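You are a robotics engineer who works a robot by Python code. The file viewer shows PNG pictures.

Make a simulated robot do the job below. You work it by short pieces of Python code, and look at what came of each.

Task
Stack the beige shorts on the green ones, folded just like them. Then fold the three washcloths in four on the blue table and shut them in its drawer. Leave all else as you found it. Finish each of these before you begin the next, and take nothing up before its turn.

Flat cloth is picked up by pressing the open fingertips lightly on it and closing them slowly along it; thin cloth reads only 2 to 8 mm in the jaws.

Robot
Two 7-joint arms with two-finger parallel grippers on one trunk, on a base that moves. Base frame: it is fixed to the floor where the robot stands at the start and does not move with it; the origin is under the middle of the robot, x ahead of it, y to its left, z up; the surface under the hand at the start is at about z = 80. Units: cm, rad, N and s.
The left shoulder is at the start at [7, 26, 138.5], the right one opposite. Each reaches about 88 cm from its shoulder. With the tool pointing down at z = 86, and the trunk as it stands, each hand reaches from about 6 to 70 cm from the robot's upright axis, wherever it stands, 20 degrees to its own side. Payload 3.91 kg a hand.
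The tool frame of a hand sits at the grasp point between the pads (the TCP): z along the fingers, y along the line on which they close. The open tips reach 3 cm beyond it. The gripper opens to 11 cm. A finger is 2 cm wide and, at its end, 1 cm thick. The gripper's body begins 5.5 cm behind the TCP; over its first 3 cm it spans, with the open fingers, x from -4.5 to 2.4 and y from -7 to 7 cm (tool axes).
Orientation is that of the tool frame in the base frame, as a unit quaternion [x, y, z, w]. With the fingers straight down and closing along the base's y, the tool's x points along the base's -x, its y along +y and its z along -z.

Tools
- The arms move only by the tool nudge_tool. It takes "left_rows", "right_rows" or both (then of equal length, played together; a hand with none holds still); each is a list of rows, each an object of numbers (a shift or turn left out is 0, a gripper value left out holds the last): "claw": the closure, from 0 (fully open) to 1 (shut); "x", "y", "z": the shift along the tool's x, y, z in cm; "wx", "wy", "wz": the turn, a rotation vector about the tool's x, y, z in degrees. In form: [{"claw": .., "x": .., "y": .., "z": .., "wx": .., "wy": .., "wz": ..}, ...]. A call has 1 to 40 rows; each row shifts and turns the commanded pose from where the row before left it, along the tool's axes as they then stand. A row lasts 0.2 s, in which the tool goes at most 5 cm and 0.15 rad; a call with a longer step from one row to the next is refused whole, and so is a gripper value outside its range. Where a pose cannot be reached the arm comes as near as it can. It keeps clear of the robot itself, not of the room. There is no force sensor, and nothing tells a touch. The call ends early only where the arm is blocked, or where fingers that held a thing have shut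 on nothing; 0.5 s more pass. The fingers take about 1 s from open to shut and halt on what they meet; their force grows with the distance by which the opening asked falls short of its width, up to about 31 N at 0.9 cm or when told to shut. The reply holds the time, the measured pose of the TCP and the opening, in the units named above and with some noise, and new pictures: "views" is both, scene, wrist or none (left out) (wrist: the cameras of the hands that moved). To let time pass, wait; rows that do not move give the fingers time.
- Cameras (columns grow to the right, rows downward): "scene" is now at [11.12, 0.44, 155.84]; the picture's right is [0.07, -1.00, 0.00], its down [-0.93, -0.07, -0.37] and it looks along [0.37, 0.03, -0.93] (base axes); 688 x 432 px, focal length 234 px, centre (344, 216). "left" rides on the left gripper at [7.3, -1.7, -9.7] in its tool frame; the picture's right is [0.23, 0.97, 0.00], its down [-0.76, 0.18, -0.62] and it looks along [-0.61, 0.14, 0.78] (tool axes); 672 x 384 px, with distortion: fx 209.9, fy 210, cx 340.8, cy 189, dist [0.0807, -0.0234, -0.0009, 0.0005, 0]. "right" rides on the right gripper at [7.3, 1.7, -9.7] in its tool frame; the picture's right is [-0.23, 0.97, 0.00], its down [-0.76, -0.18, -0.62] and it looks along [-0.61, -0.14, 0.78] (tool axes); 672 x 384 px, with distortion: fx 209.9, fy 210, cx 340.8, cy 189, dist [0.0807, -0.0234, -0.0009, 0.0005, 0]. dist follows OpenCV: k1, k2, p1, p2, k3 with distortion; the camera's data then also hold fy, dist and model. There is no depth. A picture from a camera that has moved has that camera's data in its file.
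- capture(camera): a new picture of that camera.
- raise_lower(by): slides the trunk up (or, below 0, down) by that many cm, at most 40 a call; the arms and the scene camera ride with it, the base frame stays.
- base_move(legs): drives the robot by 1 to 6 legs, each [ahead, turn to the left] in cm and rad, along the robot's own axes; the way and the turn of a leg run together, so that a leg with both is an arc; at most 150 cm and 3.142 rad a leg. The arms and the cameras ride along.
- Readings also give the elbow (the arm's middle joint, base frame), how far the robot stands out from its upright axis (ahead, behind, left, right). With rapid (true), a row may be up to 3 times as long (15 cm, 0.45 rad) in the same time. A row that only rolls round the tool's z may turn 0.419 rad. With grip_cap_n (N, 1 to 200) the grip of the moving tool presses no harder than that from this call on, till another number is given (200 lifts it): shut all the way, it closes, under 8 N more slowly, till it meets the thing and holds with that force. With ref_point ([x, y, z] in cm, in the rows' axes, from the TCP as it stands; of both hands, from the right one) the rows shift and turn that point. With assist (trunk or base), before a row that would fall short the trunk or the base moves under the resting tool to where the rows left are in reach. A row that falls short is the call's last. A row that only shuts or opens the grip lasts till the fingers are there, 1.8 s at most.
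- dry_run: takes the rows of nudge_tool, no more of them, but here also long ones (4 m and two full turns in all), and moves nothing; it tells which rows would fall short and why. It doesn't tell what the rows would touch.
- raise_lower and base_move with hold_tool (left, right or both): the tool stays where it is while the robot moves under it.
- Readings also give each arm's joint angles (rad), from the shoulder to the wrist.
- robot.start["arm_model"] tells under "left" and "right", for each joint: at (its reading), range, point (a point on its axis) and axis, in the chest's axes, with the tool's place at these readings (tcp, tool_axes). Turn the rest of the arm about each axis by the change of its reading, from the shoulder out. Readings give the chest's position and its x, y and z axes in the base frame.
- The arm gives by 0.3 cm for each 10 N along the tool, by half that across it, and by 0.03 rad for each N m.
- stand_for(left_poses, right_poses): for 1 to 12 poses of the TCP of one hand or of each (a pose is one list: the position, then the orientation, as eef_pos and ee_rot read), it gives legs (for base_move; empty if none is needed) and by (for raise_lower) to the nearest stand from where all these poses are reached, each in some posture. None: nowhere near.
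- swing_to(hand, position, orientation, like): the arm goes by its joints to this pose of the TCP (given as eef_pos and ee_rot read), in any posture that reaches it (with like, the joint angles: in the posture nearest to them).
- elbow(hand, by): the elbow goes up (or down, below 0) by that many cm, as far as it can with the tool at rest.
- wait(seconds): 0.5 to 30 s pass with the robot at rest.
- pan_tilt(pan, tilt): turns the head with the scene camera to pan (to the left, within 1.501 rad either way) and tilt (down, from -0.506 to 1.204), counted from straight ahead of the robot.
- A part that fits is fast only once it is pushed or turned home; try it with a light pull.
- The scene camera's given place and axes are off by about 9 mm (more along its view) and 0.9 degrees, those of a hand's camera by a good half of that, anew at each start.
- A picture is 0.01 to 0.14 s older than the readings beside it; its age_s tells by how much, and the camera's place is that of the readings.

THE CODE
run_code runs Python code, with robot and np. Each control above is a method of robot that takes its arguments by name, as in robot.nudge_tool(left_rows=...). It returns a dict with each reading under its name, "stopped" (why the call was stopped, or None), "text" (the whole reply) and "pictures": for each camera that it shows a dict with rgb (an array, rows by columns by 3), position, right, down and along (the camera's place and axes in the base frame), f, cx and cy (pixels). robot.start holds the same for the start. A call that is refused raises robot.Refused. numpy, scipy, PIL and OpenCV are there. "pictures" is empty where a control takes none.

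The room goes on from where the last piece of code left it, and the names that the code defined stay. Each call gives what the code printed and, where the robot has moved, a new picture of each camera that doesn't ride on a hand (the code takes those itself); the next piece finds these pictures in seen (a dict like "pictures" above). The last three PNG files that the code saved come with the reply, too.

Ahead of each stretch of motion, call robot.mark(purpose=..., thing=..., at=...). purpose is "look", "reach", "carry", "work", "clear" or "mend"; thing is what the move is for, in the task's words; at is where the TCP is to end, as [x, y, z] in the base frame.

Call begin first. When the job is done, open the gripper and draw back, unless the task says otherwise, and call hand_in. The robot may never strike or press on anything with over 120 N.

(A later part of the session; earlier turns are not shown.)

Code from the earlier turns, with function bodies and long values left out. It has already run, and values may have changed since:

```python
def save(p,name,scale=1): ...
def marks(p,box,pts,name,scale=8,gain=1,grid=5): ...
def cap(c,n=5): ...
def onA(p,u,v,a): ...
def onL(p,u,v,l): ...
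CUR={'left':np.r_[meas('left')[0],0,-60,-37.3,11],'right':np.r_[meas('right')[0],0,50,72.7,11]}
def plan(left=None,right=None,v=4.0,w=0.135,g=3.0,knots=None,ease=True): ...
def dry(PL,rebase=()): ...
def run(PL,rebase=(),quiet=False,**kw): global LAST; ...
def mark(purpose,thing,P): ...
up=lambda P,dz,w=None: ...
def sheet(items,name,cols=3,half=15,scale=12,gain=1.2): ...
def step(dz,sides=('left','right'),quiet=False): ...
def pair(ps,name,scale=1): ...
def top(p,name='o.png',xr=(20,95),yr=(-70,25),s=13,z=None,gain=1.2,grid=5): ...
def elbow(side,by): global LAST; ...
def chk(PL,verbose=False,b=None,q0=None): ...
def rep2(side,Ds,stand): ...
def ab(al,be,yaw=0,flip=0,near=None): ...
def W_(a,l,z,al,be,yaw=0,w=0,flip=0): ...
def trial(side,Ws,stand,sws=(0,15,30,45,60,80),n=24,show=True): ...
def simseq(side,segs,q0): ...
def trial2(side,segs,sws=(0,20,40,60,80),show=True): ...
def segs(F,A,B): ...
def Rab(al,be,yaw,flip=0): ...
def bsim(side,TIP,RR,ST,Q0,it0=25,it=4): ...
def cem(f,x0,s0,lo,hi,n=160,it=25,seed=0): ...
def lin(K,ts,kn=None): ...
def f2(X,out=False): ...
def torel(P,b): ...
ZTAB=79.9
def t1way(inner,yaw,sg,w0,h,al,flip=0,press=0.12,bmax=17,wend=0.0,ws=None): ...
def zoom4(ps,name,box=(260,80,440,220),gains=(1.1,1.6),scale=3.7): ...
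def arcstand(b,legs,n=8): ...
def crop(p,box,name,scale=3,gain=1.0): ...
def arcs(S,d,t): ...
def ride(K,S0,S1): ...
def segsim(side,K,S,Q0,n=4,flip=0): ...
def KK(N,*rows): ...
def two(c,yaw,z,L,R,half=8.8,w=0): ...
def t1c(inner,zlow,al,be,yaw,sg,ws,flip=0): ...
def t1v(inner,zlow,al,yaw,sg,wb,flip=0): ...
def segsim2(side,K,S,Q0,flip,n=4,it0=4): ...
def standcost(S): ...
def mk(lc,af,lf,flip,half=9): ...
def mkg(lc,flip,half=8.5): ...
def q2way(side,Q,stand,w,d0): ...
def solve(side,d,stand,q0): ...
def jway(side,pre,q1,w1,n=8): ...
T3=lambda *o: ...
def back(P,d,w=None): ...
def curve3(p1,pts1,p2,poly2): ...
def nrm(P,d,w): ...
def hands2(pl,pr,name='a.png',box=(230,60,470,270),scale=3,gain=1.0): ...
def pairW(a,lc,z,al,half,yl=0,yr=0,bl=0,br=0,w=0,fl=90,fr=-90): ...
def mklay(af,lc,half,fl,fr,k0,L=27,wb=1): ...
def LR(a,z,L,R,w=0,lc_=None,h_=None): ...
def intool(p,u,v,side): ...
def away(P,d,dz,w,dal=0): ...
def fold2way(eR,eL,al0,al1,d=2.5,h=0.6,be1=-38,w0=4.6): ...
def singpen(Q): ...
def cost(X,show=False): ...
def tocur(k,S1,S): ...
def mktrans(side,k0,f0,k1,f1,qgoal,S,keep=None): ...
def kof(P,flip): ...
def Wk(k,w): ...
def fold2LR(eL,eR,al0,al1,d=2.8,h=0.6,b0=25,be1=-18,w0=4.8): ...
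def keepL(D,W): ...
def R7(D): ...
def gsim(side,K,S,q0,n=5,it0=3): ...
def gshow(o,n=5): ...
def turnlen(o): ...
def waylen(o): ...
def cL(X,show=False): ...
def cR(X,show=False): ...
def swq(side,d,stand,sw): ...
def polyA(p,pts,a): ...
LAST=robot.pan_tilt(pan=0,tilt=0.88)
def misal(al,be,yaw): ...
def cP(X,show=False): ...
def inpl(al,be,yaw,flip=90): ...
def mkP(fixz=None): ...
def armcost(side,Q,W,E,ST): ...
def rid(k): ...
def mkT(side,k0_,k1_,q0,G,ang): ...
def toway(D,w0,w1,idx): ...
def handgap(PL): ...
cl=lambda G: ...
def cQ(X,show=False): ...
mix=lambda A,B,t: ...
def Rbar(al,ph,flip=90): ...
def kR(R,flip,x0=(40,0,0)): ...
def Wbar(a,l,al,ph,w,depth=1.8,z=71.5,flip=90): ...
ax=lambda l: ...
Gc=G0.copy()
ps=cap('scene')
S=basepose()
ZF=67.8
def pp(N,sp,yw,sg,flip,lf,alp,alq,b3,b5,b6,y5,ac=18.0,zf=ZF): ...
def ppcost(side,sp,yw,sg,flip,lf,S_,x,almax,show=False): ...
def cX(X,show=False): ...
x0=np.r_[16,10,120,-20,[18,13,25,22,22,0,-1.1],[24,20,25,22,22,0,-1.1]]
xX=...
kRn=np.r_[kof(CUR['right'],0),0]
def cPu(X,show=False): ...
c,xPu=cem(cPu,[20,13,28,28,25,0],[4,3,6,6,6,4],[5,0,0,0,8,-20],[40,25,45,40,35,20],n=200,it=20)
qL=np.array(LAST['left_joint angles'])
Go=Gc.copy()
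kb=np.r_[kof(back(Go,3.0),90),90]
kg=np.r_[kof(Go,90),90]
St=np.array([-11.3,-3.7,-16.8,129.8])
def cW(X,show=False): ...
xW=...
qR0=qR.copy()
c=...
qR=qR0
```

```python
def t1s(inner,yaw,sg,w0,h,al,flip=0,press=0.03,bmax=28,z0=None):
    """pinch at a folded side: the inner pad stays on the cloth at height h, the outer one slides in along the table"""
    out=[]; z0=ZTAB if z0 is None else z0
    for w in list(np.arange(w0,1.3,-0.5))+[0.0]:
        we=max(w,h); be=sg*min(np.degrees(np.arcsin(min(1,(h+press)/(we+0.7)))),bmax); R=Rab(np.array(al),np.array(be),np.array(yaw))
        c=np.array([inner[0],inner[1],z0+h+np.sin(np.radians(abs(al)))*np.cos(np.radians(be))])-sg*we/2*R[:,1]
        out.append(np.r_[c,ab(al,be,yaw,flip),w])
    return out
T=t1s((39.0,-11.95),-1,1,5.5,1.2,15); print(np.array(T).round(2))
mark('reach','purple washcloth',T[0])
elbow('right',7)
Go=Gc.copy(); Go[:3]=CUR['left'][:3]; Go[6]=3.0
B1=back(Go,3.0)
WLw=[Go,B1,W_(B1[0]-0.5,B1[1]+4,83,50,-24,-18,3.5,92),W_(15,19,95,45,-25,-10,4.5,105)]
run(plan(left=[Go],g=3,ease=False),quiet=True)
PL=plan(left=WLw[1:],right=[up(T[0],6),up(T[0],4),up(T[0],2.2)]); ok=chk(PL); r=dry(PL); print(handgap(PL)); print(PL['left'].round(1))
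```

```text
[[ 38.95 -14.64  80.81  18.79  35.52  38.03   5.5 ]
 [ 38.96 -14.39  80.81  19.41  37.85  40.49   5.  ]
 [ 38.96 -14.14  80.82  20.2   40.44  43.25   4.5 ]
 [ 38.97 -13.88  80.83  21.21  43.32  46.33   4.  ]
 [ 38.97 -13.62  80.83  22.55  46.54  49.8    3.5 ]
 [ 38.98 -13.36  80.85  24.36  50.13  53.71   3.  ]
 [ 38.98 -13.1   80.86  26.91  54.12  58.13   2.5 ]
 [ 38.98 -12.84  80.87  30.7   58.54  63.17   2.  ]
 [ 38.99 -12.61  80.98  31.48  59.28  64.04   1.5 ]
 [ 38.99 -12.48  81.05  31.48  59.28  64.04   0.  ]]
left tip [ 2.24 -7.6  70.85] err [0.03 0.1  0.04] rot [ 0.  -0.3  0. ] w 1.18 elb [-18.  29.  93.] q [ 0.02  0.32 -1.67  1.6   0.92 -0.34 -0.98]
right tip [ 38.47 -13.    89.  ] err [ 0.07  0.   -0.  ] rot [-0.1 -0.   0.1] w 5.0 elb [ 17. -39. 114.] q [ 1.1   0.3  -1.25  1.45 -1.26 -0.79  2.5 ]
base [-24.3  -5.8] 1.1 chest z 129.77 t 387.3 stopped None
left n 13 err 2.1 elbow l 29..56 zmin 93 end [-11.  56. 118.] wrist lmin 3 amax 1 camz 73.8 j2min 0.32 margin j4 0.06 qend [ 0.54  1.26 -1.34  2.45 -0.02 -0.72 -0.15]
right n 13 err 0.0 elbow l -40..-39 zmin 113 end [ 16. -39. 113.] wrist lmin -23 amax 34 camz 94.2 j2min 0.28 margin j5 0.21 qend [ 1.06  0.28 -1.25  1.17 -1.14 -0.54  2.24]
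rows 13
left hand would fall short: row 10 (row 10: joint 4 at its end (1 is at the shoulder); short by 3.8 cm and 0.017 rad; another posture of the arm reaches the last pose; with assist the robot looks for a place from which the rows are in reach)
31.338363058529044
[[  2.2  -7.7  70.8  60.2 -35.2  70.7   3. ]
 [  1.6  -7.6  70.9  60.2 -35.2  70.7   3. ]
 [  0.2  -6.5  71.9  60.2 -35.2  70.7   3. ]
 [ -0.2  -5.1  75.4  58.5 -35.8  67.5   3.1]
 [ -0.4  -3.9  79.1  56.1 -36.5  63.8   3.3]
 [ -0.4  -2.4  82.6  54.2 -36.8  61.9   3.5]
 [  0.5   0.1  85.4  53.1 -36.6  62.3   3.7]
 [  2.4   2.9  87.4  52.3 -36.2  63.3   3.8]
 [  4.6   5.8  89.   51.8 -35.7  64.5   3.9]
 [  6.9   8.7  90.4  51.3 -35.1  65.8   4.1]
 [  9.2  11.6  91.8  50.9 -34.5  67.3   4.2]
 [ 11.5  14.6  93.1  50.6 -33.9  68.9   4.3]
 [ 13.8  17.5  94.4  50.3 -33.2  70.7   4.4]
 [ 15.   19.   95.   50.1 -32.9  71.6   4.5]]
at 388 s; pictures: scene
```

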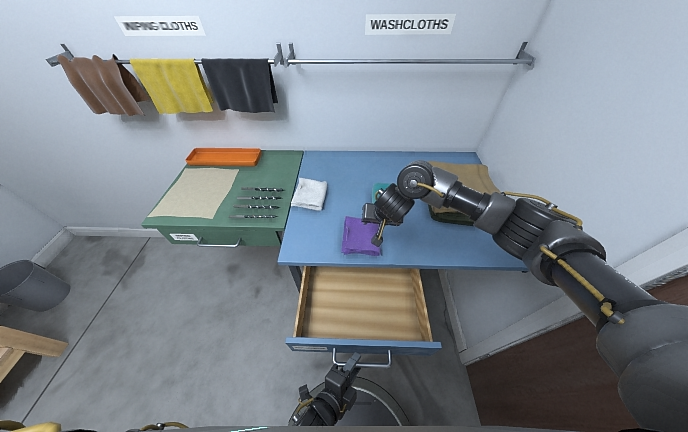

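```python
WLw=[B1,W_(B1[0]+0.3,B1[1]+3,82.5,48,-24,-18,3.5,92),W_(13,9,88,42,-22,-12,4,98),W_(28,20,92,38,-20,-6,4.5,108)]
PL=plan(left=WLw,right=[up(T[0],7),up(T[0],5.5),up(T[0],4),up(T[0],2.4)]); ok=chk(PL); r=dry(PL); print(handgap(PL)); print(PL['left'][:6].round(1))
if ok and 'every row' in r['text']:
    run(PL); pr=cap('right'); save(pr,'a.png',1.5)
```

```text
left n 15 err 0.0 elbow l 29..51 zmin 93 end [  3.  51. 124.] wrist lmin 3 amax 15 camz 73.8 j2min 0.32 margin j4 0.12 qend [ 1.35  1.   -1.95  2.1  -0.32 -0.61  0.32]
right n 15 err 0.0 elbow l -40..-39 zmin 113 end [ 16. -39. 113.] wrist lmin -23 amax 34 camz 94.4 j2min 0.29 margin j5 0.18 qend [ 1.07  0.29 -1.24  1.18 -1.15 -0.54  2.24]
rows 15
every row is in reach
28.765091361820122
[[  2.2  -7.7  70.8  60.2 -35.2  70.7   3. ]
 [  1.5  -7.5  70.9  60.2 -35.2  70.7   3. ]
 [  0.1  -6.5  71.9  60.2 -35.2  70.7   3. ]
 [  0.1  -5.3  75.5  58.1 -36.2  67.4   3.1]
 [  0.2  -4.5  79.2  55.2 -37.4  63.3   3.3]
 [  0.4  -3.   82.7  52.1 -38.1  61.1   3.5]]
left tip [27.95 19.98 91.92] err [-0.05 -0.02 -0.08] rot [-0.1 -0.1  0. ] w 4.31 elb [  3.  51. 123.] q [ 1.31  1.01 -1.9   2.1  -0.34 -0.61  0.3 ]
right tip [ 39.   -14.67  83.26] err [ 0.05 -0.02  0.06] rot [ 0.2 -0.2 -0.1] w 5.5 elb [ 16. -39. 113.] q [ 1.06  0.29 -1.23  1.18 -1.15 -0.55  2.24]
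base [-24.3  -5.8] 1.1 chest z 129.85 t 391.5 stopped None
at 392 s; pictures: scene, a.png
```

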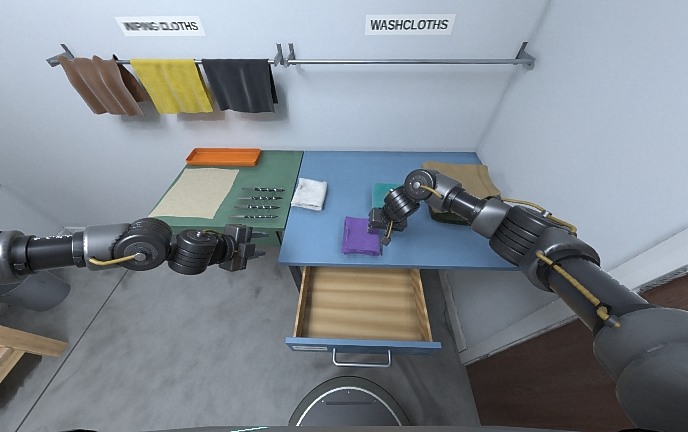

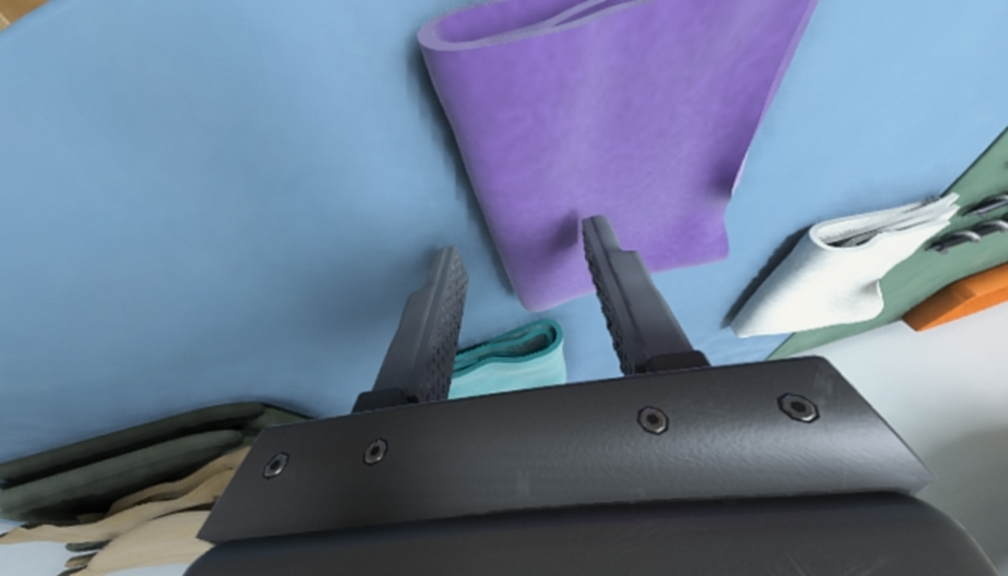

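```python
run(plan(right=[T[0]],v=1.3,ease=False)); p0=cap('right')
PL=plan(right=T[1:6],g=0.5,v=1,ease=False)
if chk(PL): run(PL)
pr=cap('right'); hands2(p0,pr,'a.png',box=(220,0,520,260),scale=2.6)
```

```text
left tip [27.91 19.98 91.93] err [-0.09 -0.02 -0.07] rot [-0.1 -0.1  0. ] w 4.31 elb [  3.  51. 123.] q [ 1.31  1.01 -1.9   2.1  -0.34 -0.61  0.3 ]
right tip [ 39.07 -14.68  81.  ] err [ 0.12 -0.03  0.2 ] rot [ 0.1 -0.3 -0.1] w 5.5 elb [ 16. -38. 112.] q [ 1.03  0.27 -1.25  1.12 -1.08 -0.55  2.17]
base [-24.3  -5.8] 1.1 chest z 129.86 t 392.4 stopped None
right n 6 err 0.0 elbow l -40..-38 zmin 110 end [ 15. -40. 110.] wrist lmin -25 amax 34 camz 91.9 j2min 0.27 margin j5 0.39 qend [ 0.99  0.31 -1.2   1.14 -1.   -0.45  2.12]
left tip [27.91 19.91 91.96] err [-0.09 -0.09 -0.04] rot [-0.  -0.1 -0.1] w 4.31 elb [  3.  51. 123.] q [ 1.31  1.01 -1.9   2.1  -0.34 -0.61  0.3 ]
right tip [ 39.05 -13.55  81.06] err [ 0.07 -0.19  0.21] rot [-0.2 -0.3 -0.1] w 2.98 elb [ 15. -40. 110.] q [ 0.99  0.31 -1.2   1.15 -1.   -0.46  2.12]
base [-24.3  -5.8] 1.1 chest z 129.85 t 394.0 stopped None
at 394 s; pictures: scene, a.png
```

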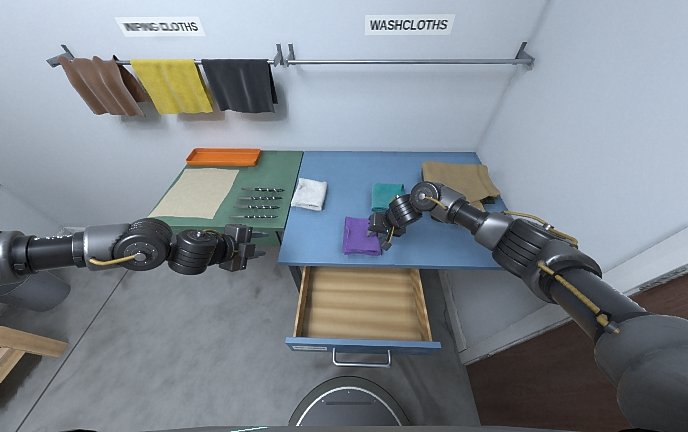

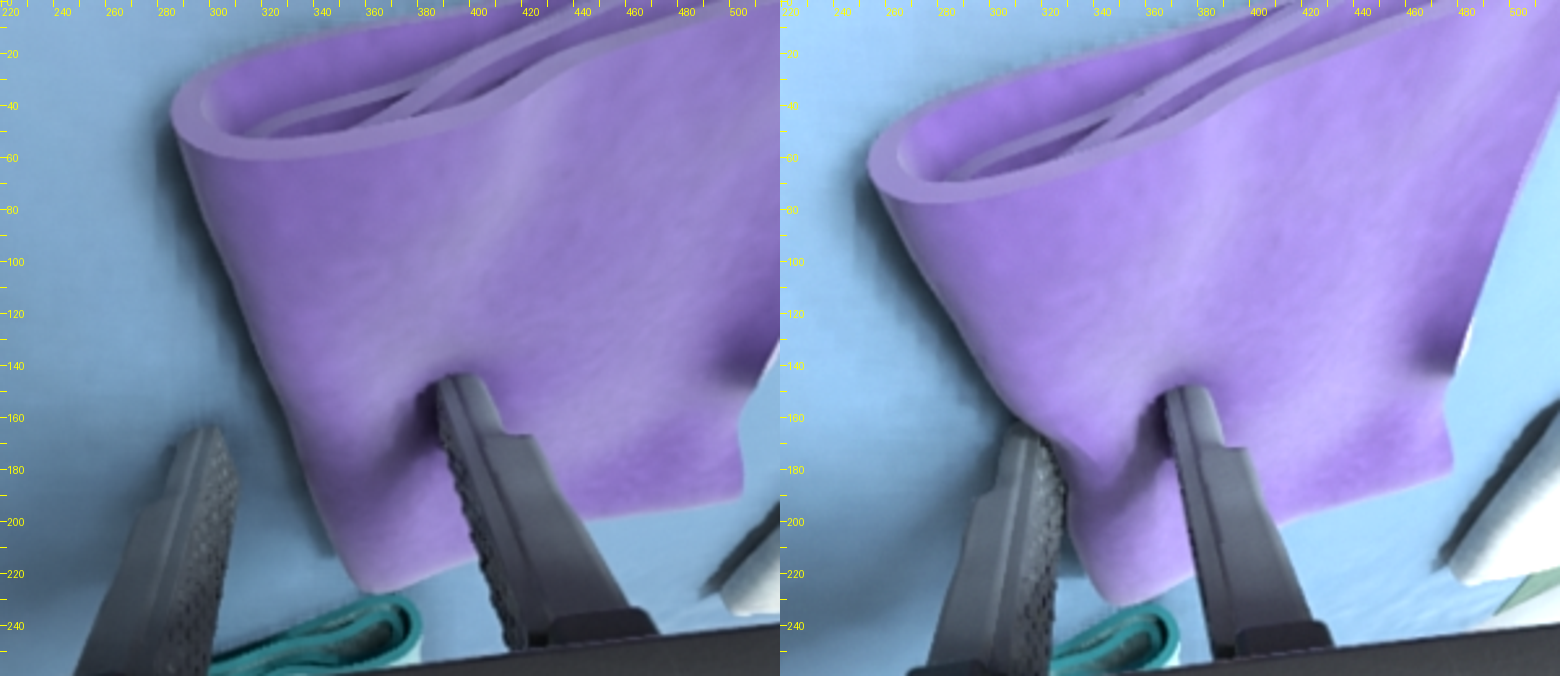

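```python
PL=plan(right=T[6:],g=0.5,v=1,ease=False)
if chk(PL): run(PL)
pr=cap('right'); pl=cap('left'); marks(pr,(200,0,540,260),[],'a.png',scale=3.2,grid=10,gain=1.2); save(pl,'b.png',1.5)
```

```text
right n 7 err 0.0 elbow l -41..-40 zmin 109 end [ 14. -41. 109.] wrist lmin -28 amax 33 camz 91.5 j2min 0.31 margin j5 0.50 qend [ 0.94  0.35 -1.15  1.16 -0.92 -0.34  2.07]
left tip [27.94 19.99 91.93] err [-0.06 -0.01 -0.07] rot [-0.1 -0.1  0. ] w 4.31 elb [  3.  51. 123.] q [ 1.32  1.01 -1.9   2.1  -0.34 -0.61  0.3 ]
right tip [ 39.1  -12.45  81.18] err [0.11 0.03 0.13] rot [-0.1  0.   0.1] w 0.92 elb [ 14. -41. 110.] q [ 0.95  0.35 -1.18  1.16 -0.91 -0.32  2.09]
base [-24.3  -5.8] 1.1 chest z 129.81 t 395.8 stopped None
at 396 s; pictures: scene, a.png, b.png
```

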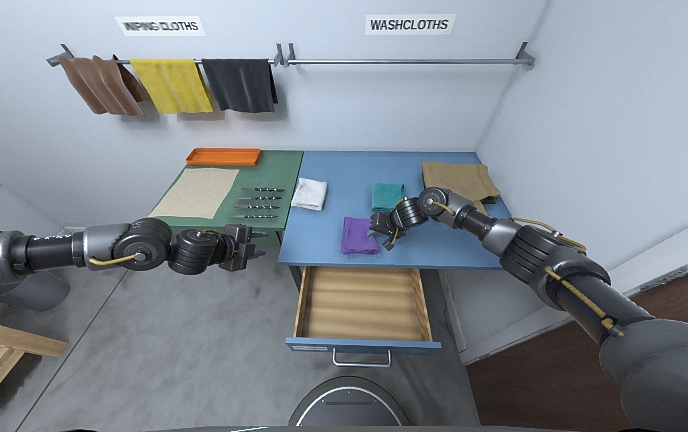

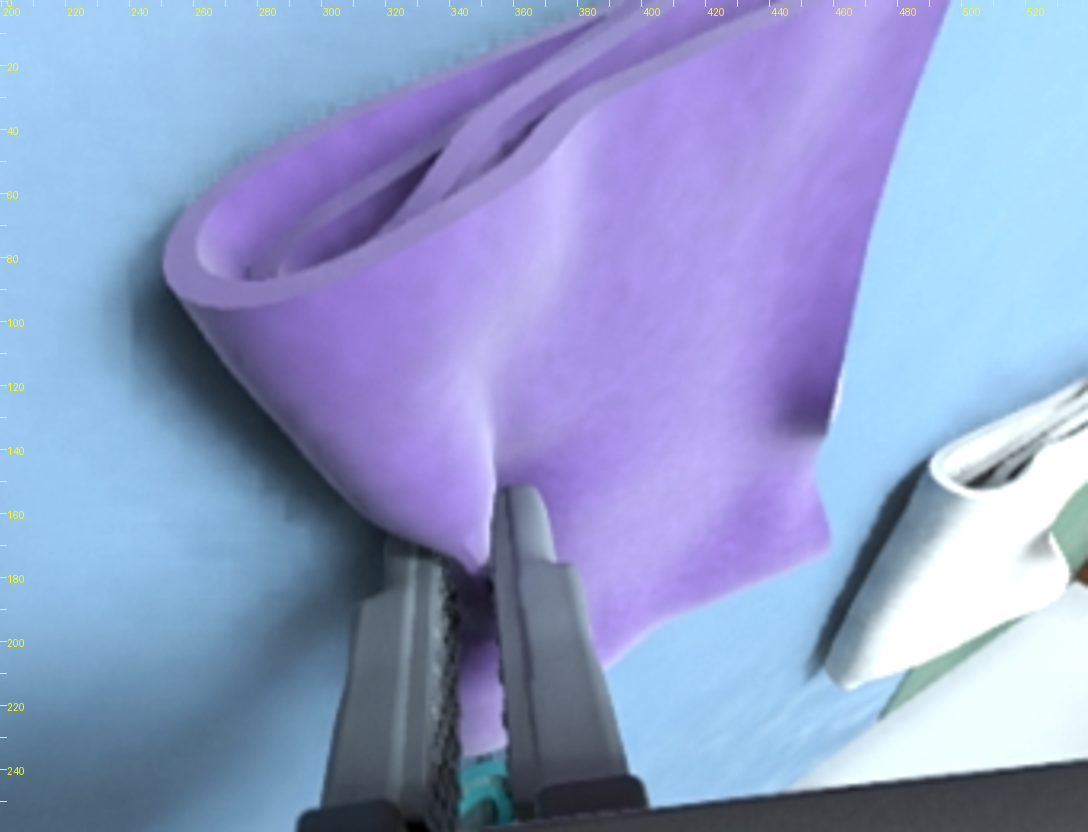

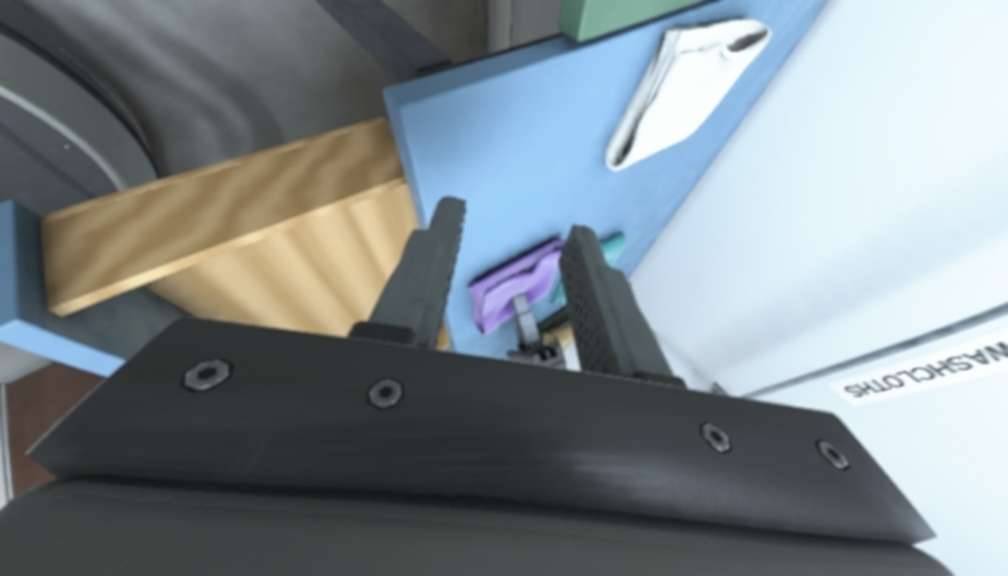

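```python
print('side top front',T3((pl,40,209),(ps,294,336.5)),'floor/front',[onA(pl,u,v,6.3).round(1) for u,v in ((101,191),(121,211))],'side outer bottom',[onL(pl,u,v,11.1).round(1) for u,v in ((29,145),(140,113),(257,79))],'side top',[onL(pl,u,v,10.6).round(1) for u,v in ((40,208),(150,167),(270,121))])
mark('carry','purple washcloth',W_(18,-10.5,69.4,14,25,1))
way=[W_(38.8,-11.6,84.5,15,28,-1),W_(38.2,-9,88.8,17,28,-1),W_(36,-6.5,92,18,28,-1)]
PL=plan(right=way,v=2.5); ok=chk(PL); r=dry(PL)
if ok and 'every row' in r['text']:
    run(PL); pr=cap('right'); pl=cap('left'); ps=cap('scene'); pair([pl,pr],'a.png',1.2); marks(ps,(310,180,420,280),[],'b.png',scale=8,grid=10,gain=1.3)
```

```text
side top front [ 6.8 10.6 75.6] floor/front [array([ 6.3,  1.8, 66.4]), array([ 6.3, -1. , 68.6])] side outer bottom [array([ 6.8, 11.1, 66.9]), array([16.8, 11.1, 67.4]), array([31.4, 11.1, 67.7])] side top [array([ 6.8, 10.6, 75.5]), array([15.4, 10.6, 75.8]), array([28.9, 10.6, 75.9])]
right n 7 err 0.0 elbow l -42..-40 zmin 109 end [ 16. -40. 113.] wrist lmin -28 amax 33 camz 91.6 j2min 0.32 margin j5 0.32 qend [ 1.04  0.32 -1.12  1.51 -1.15 -0.53  2.48]
rows 7
every row is in reach
left tip [27.95 20.   91.9 ] err [-0.05 -0.   -0.1 ] rot [-0.1 -0.1  0. ] w 4.31 elb [  3.  51. 123.] q [ 1.32  1.01 -1.9   2.1  -0.34 -0.61  0.3 ]
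right tip [36.1  -6.51 92.  ] err [ 0.1  -0.01 -0.  ] rot [-0.2 -0.1  0. ] w 0.88 elb [ 16. -40. 113.] q [ 1.05  0.32 -1.12  1.51 -1.14 -0.53  2.48]
base [-24.3  -5.8] 1.1 chest z 129.78 t 397.6 stopped None
at 399 s; pictures: scene, a.png, b.png
```

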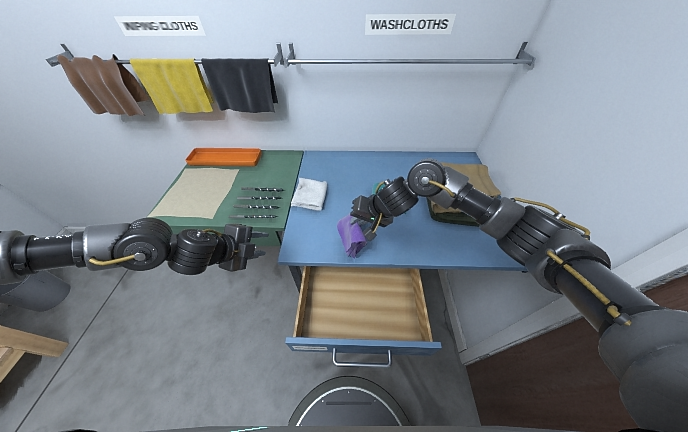

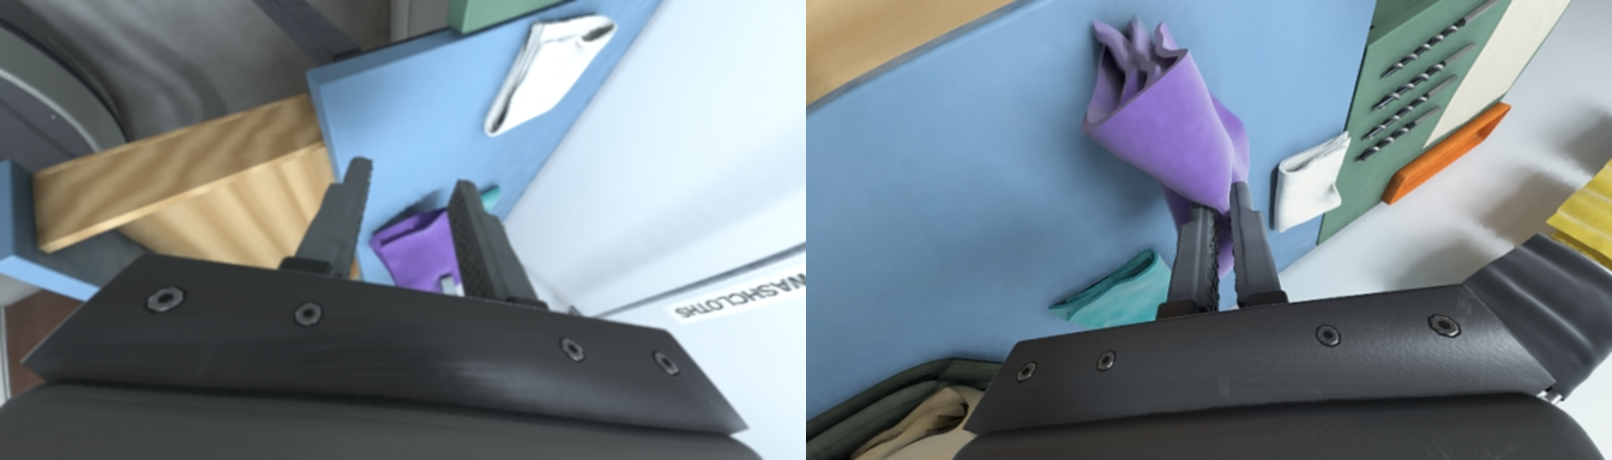

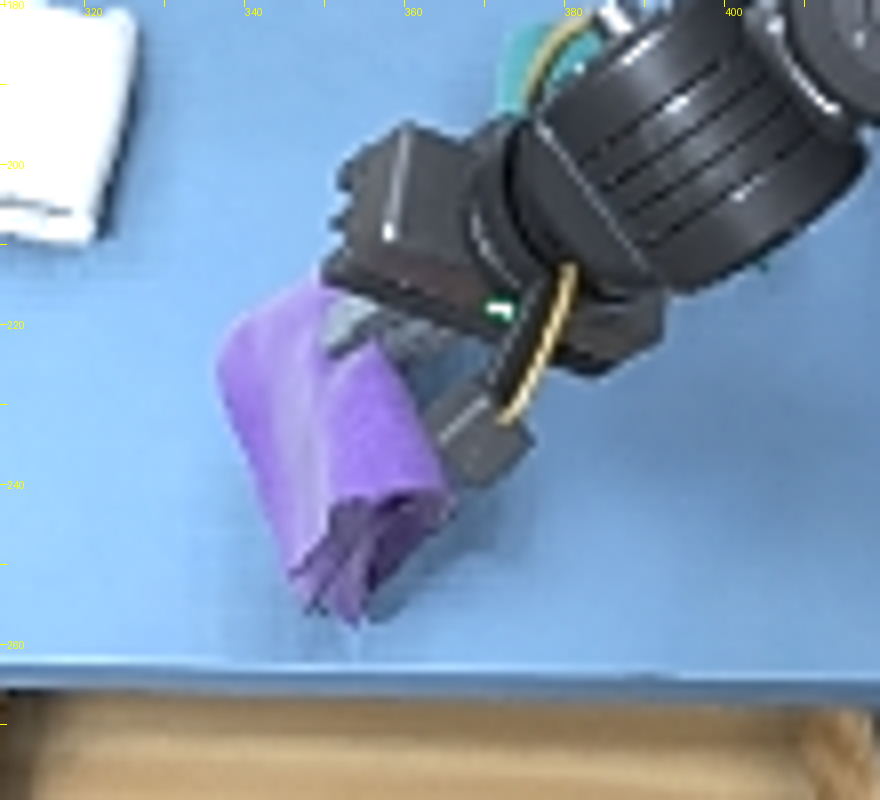

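```python
marks(pr,(215,0,395,240),[],'a.png',scale=4.5,grid=10,gain=1.3); marks(pl,(290,140,430,260),[],'b.png',scale=7,grid=10,gain=1.0); marks(ps,(330,205,375,265),[],'c.png',scale=15,grid=5,gain=1.5)
```

```text
at 399 s; pictures: a.png, b.png, c.png
```

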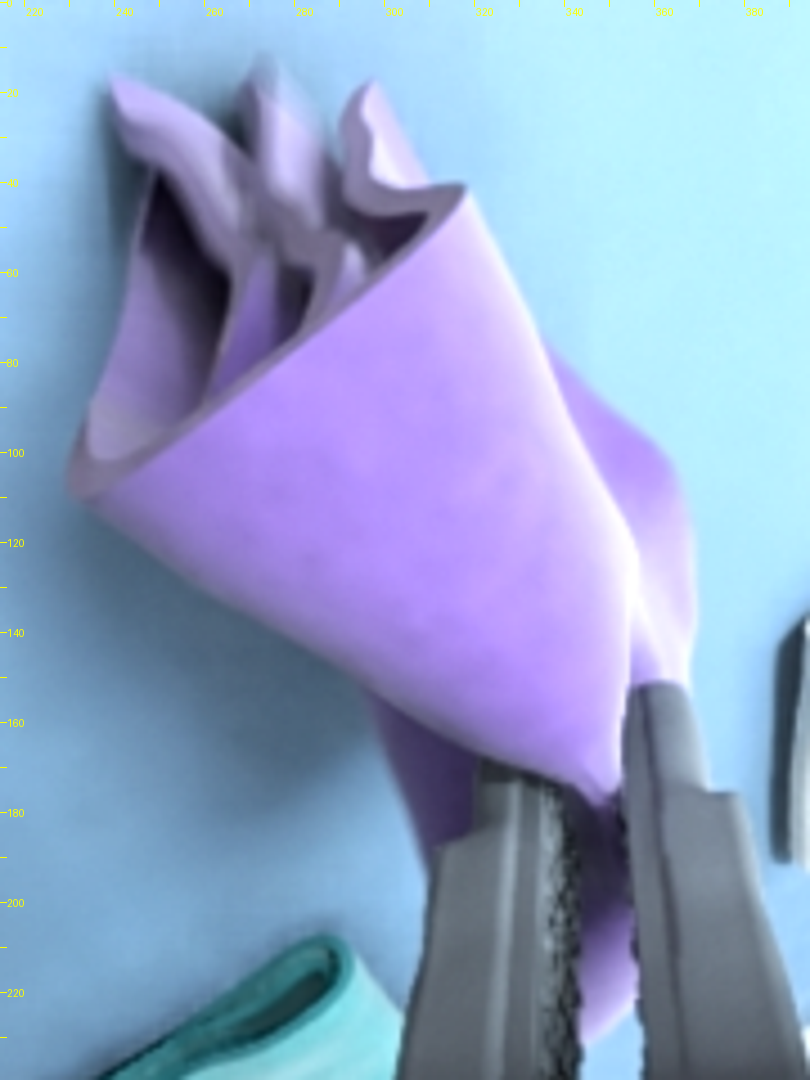

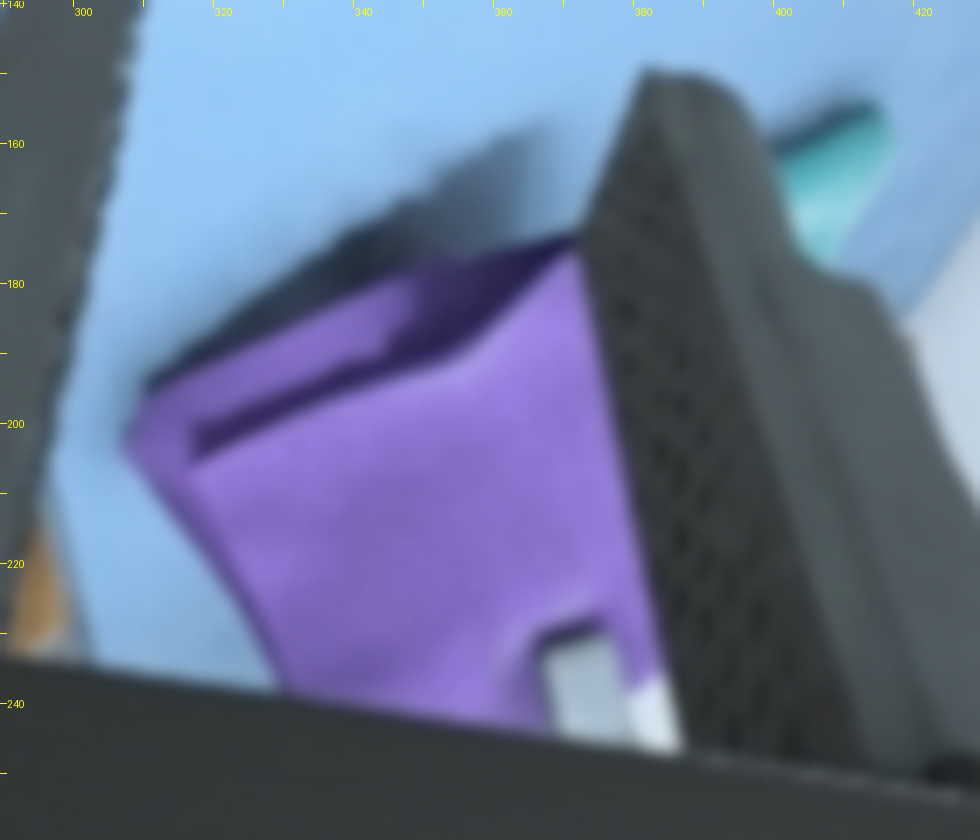

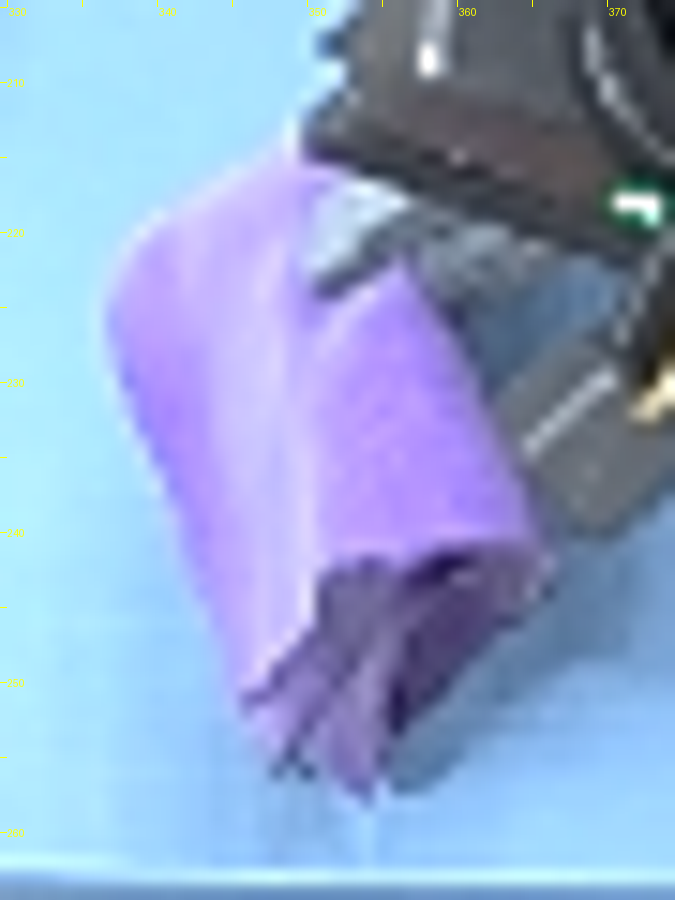

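```python
print('bottom layer near corner',T3((pr,239,17),(ps,354,257.5)),T3((pr,239,17),(pl,310,195)))
print('middle near corner',T3((pr,273,12),(ps,349,256)),T3((pr,273,12),(pl,307,202)))
print('top near corner',T3((pr,297,17),(ps,345.7,251)),T3((pr,297,17),(pl,317,206)))
print('near end of fold',T3((pr,230,105),(ps,366,242)))
print('top layer edge, middle',T3((pr,365,103),(pl,355,191)),T3((pr,365,103),(ps,337,227)))
print('lower edge on l=-5.5',[onL(pl,u,v,-5.5).round(1) for u,v in ((310,195),(345,178),(371,173))])
```

```text
bottom layer near corner [29.8 -6.8 80.9] [30.9 -6.5 79.1]
middle near corner [29.9 -4.9 82. ] [30.  -4.6 81.3]
top near corner [30.2 -4.  84.4] [30.5 -3.7 83.4]
near end of fold [ 30.2 -10.3  89.7]
top layer edge, middle [37.1 -1.1 86.1] [38.  -0.9 86.1]
lower edge on l=-5.5 [array([31.2, -5.5, 79.8]), array([39.3, -5.5, 80.5]), array([44.6, -5.5, 82.7])]
at 399 s; pictures: none, as the robot has not moved
```

```python
way=[W_(27,-2.5,92.6,17,31,0),W_(18.6,0.6,90.5,14,33,0),W_(17.7,1.0,84,12,33,0),W_(17.7,0.8,80.5,11,33,0)]
PL=plan(right=way,v=3.0); ok=chk(PL); r=dry(PL)
lay=[W_(17.7,-1.5,78.3,11,33,0),W_(17.7,-5.5,76,11,32,0),W_(17.7,-9,72.7,11,30,0),W_(17.7,-10.7,69.6,11,28,0)]
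if ok and 'every row' in r['text']:
    run(PL); pr=cap('right'); pl=cap('left'); ps=cap('scene'); pair([pl,pr],'a.png',1.2); marks(ps,(285,230,445,360),[],'b.png',scale=6,grid=10,gain=1.1)
```

```text
right n 11 err 0.0 elbow l -40..-38 zmin 102 end [  8. -39. 102.] wrist lmin -22 amax 30 camz 91.4 j2min 0.26 margin j7 0.11 qend [ 0.68  0.29 -1.25  1.75 -0.89 -0.74  2.41]
rows 11
every row is in reach
left tip [27.96 19.97 91.92] err [-0.04 -0.03 -0.08] rot [-0.1 -0.1  0. ] w 4.31 elb [  3.  51. 123.] q [ 1.32  1.01 -1.9   2.1  -0.34 -0.61  0.3 ]
right tip [17.81  0.81 80.48] err [ 0.11  0.01 -0.02] rot [-0.   0.1  0.3] w 0.88 elb [  7. -39. 102.] q [ 0.68  0.29 -1.24  1.74 -0.9  -0.74  2.4 ]
base [-24.3  -5.8] 1.1 chest z 129.79 t 401.7 stopped None
at 402 s; pictures: scene, a.png, b.png
```

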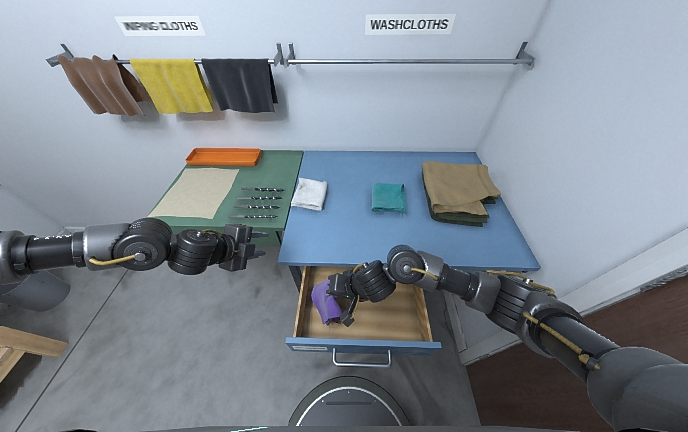

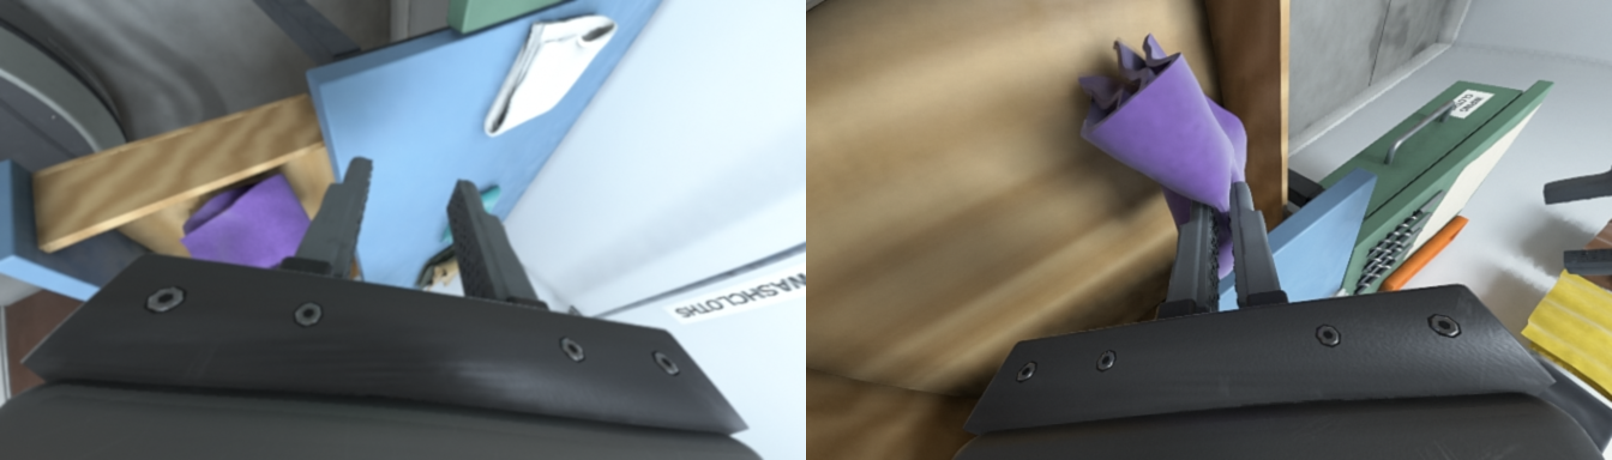

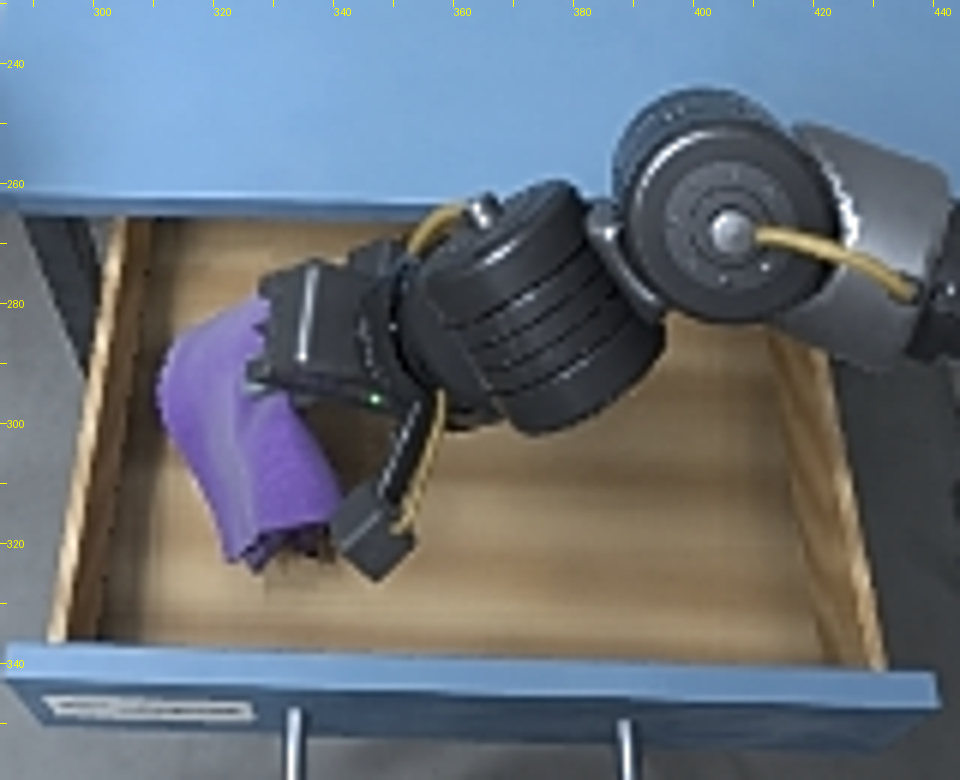

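```python
marks(pr,(205,10,345,150),[],'a.png',scale=7,grid=10,gain=1.5); marks(ps,(305,295,355,335),[],'b.png',scale=18,grid=5,gain=1.5)
```

```text
at 402 s; pictures: a.png, b.png
```

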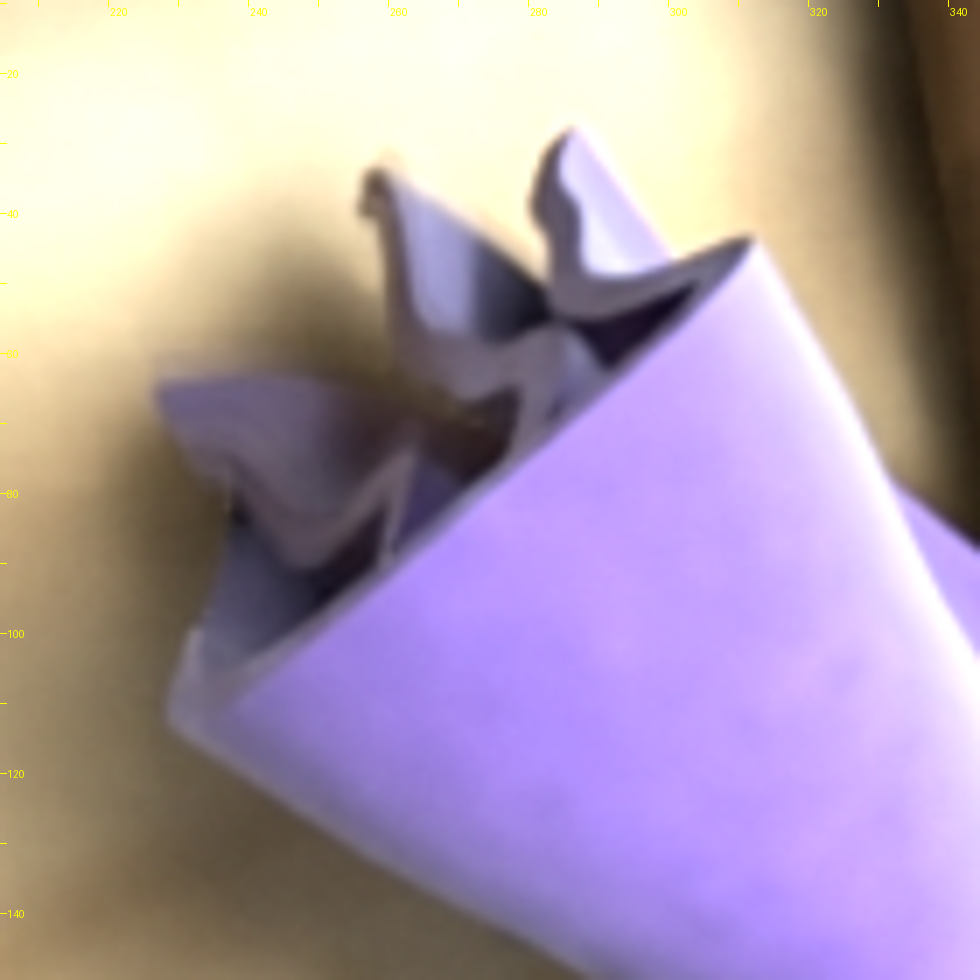

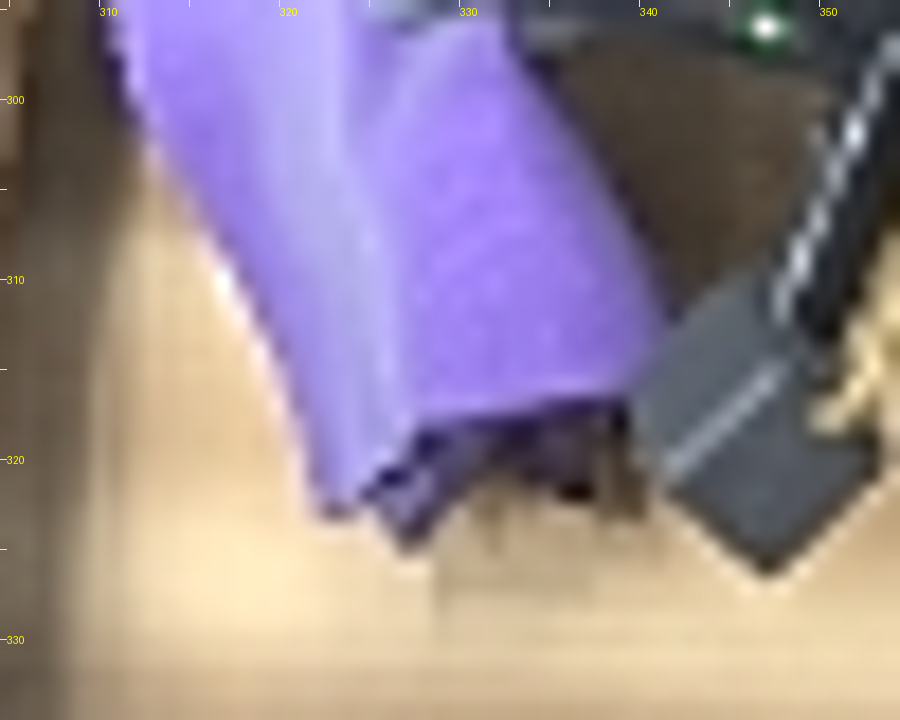

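```python
lay=[W_(17.7,-2.8,78.8,11,33,0),W_(17.7,-6.3,77.8,11,32,0),W_(17.7,-9.3,75.4,11,31,0),W_(17.7,-11.2,72.2,11,30,0),W_(17.7,-12.0,69.7,11,29,0)]
PL=plan(right=lay,v=2.5); ok=chk(PL); r=dry(PL)
if ok and 'every row' in r['text']:
    run(PL); pr=cap('right'); pl=cap('left'); ps=cap('scene'); pair([pl,pr],'a.png',1.2); marks(ps,(285,230,445,360),[],'b.png',scale=6,grid=10,gain=1.1)
```

```text
right n 9 err 0.0 elbow l -48..-39 zmin 101 end [  2. -47. 101.] wrist lmin -29 amax 16 camz 80.9 j2min 0.29 margin j5 0.59 qend [ 0.53  0.52 -1.27  1.6  -0.62 -0.54  2.02]
rows 9
every row is in reach
left tip [27.96 19.99 91.91] err [-0.04 -0.01 -0.09] rot [-0.1 -0.1  0. ] w 4.31 elb [  3.  51. 123.] q [ 1.32  1.01 -1.9   2.1  -0.34 -0.61  0.3 ]
right tip [ 17.84 -11.97  69.78] err [0.14 0.03 0.08] rot [ 0.3  0.1 -0.1] w 0.86 elb [  2. -47. 101.] q [ 0.54  0.52 -1.28  1.6  -0.61 -0.53  2.03]
base [-24.3  -5.8] 1.1 chest z 129.8 t 404.4 stopped None
at 404 s; pictures: scene, a.png, b.png
```

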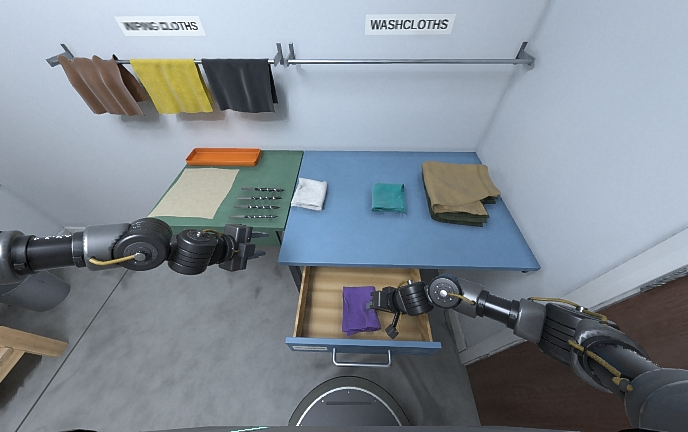

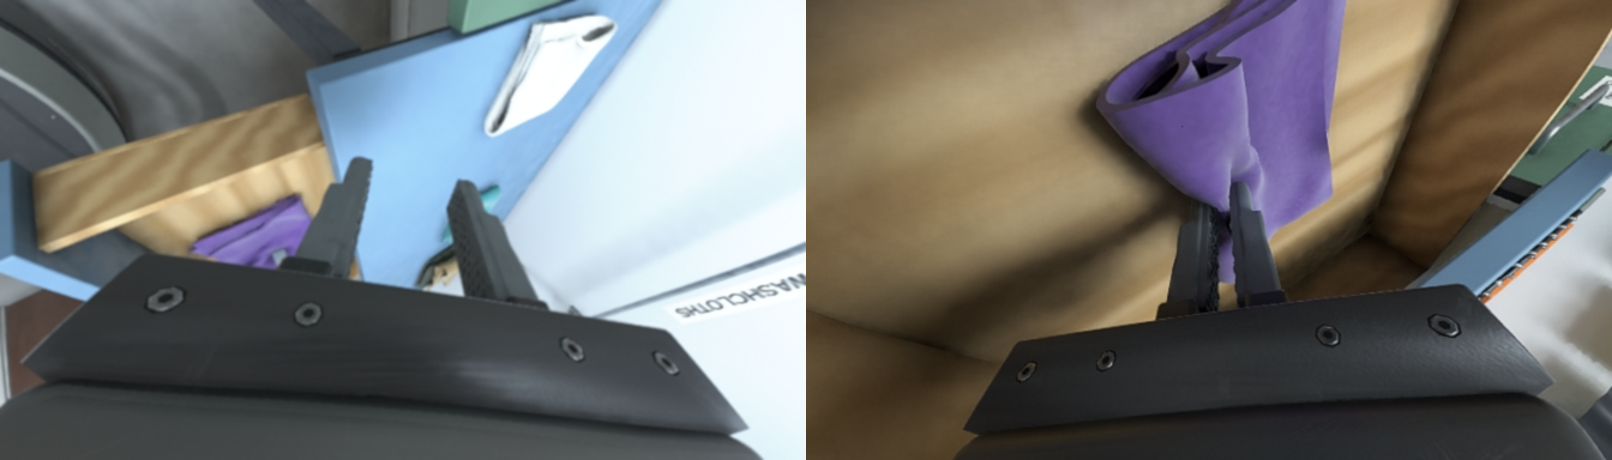

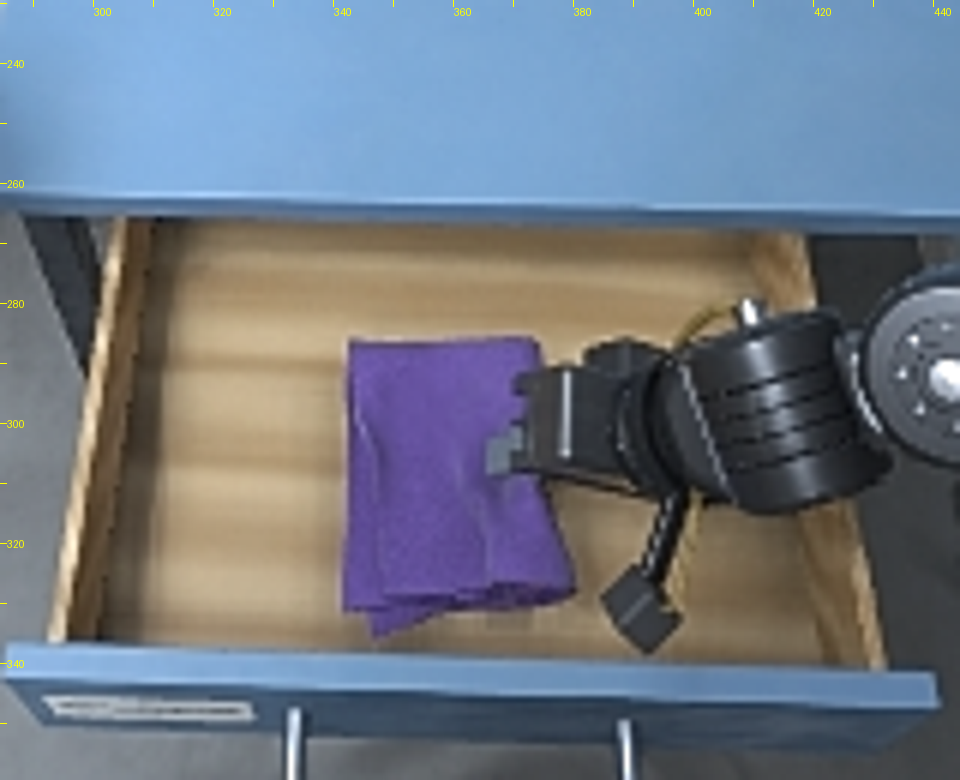

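```python
way=[W_(17.7,-12.6,69.8,11,29,0,3.0),W_(17.6,-14.6,71.3,11,28,0,3.6),W_(17.8,-15.5,75,13,24,0,4.2),W_(20,-14.5,83,16,20,0,5)]
mark('clear','purple washcloth',way[-1])
PL=plan(right=way,v=2.5,g=1.5); ok=chk(PL); r=dry(PL)
if ok and 'every row' in r['text']:
    run(PL); pr=cap('right'); ps=cap('scene'); save(pr,'a.png',1.4); top(ps,'o.png',xr=(0,36),yr=(-34,16),s=20,z=69,gain=1.1)
```

```text
right n 9 err 0.0 elbow l -50..-47 zmin 101 end [  9. -48. 107.] wrist lmin -31 amax 17 camz 80.9 j2min 0.52 margin j5 0.28 qend [ 0.8   0.55 -1.24  1.98 -1.19 -0.79  2.65]
rows 9
every row is in reach
left tip [27.95 19.97 91.91] err [-0.05 -0.03 -0.09] rot [-0.1 -0.1  0. ] w 4.31 elb [  3.  51. 123.] q [ 1.32  1.01 -1.9   2.1  -0.34 -0.61  0.3 ]
right tip [ 20.11 -14.54  83.06] err [ 0.11 -0.04  0.06] rot [ 0.2  0.  -0.1] w 5.02 elb [  9. -48. 107.] q [ 0.8   0.55 -1.24  1.98 -1.18 -0.78  2.65]
base [-24.3  -5.8] 1.1 chest z 129.77 t 406.8 stopped None
at 407 s; pictures: scene, a.png, o.png
```

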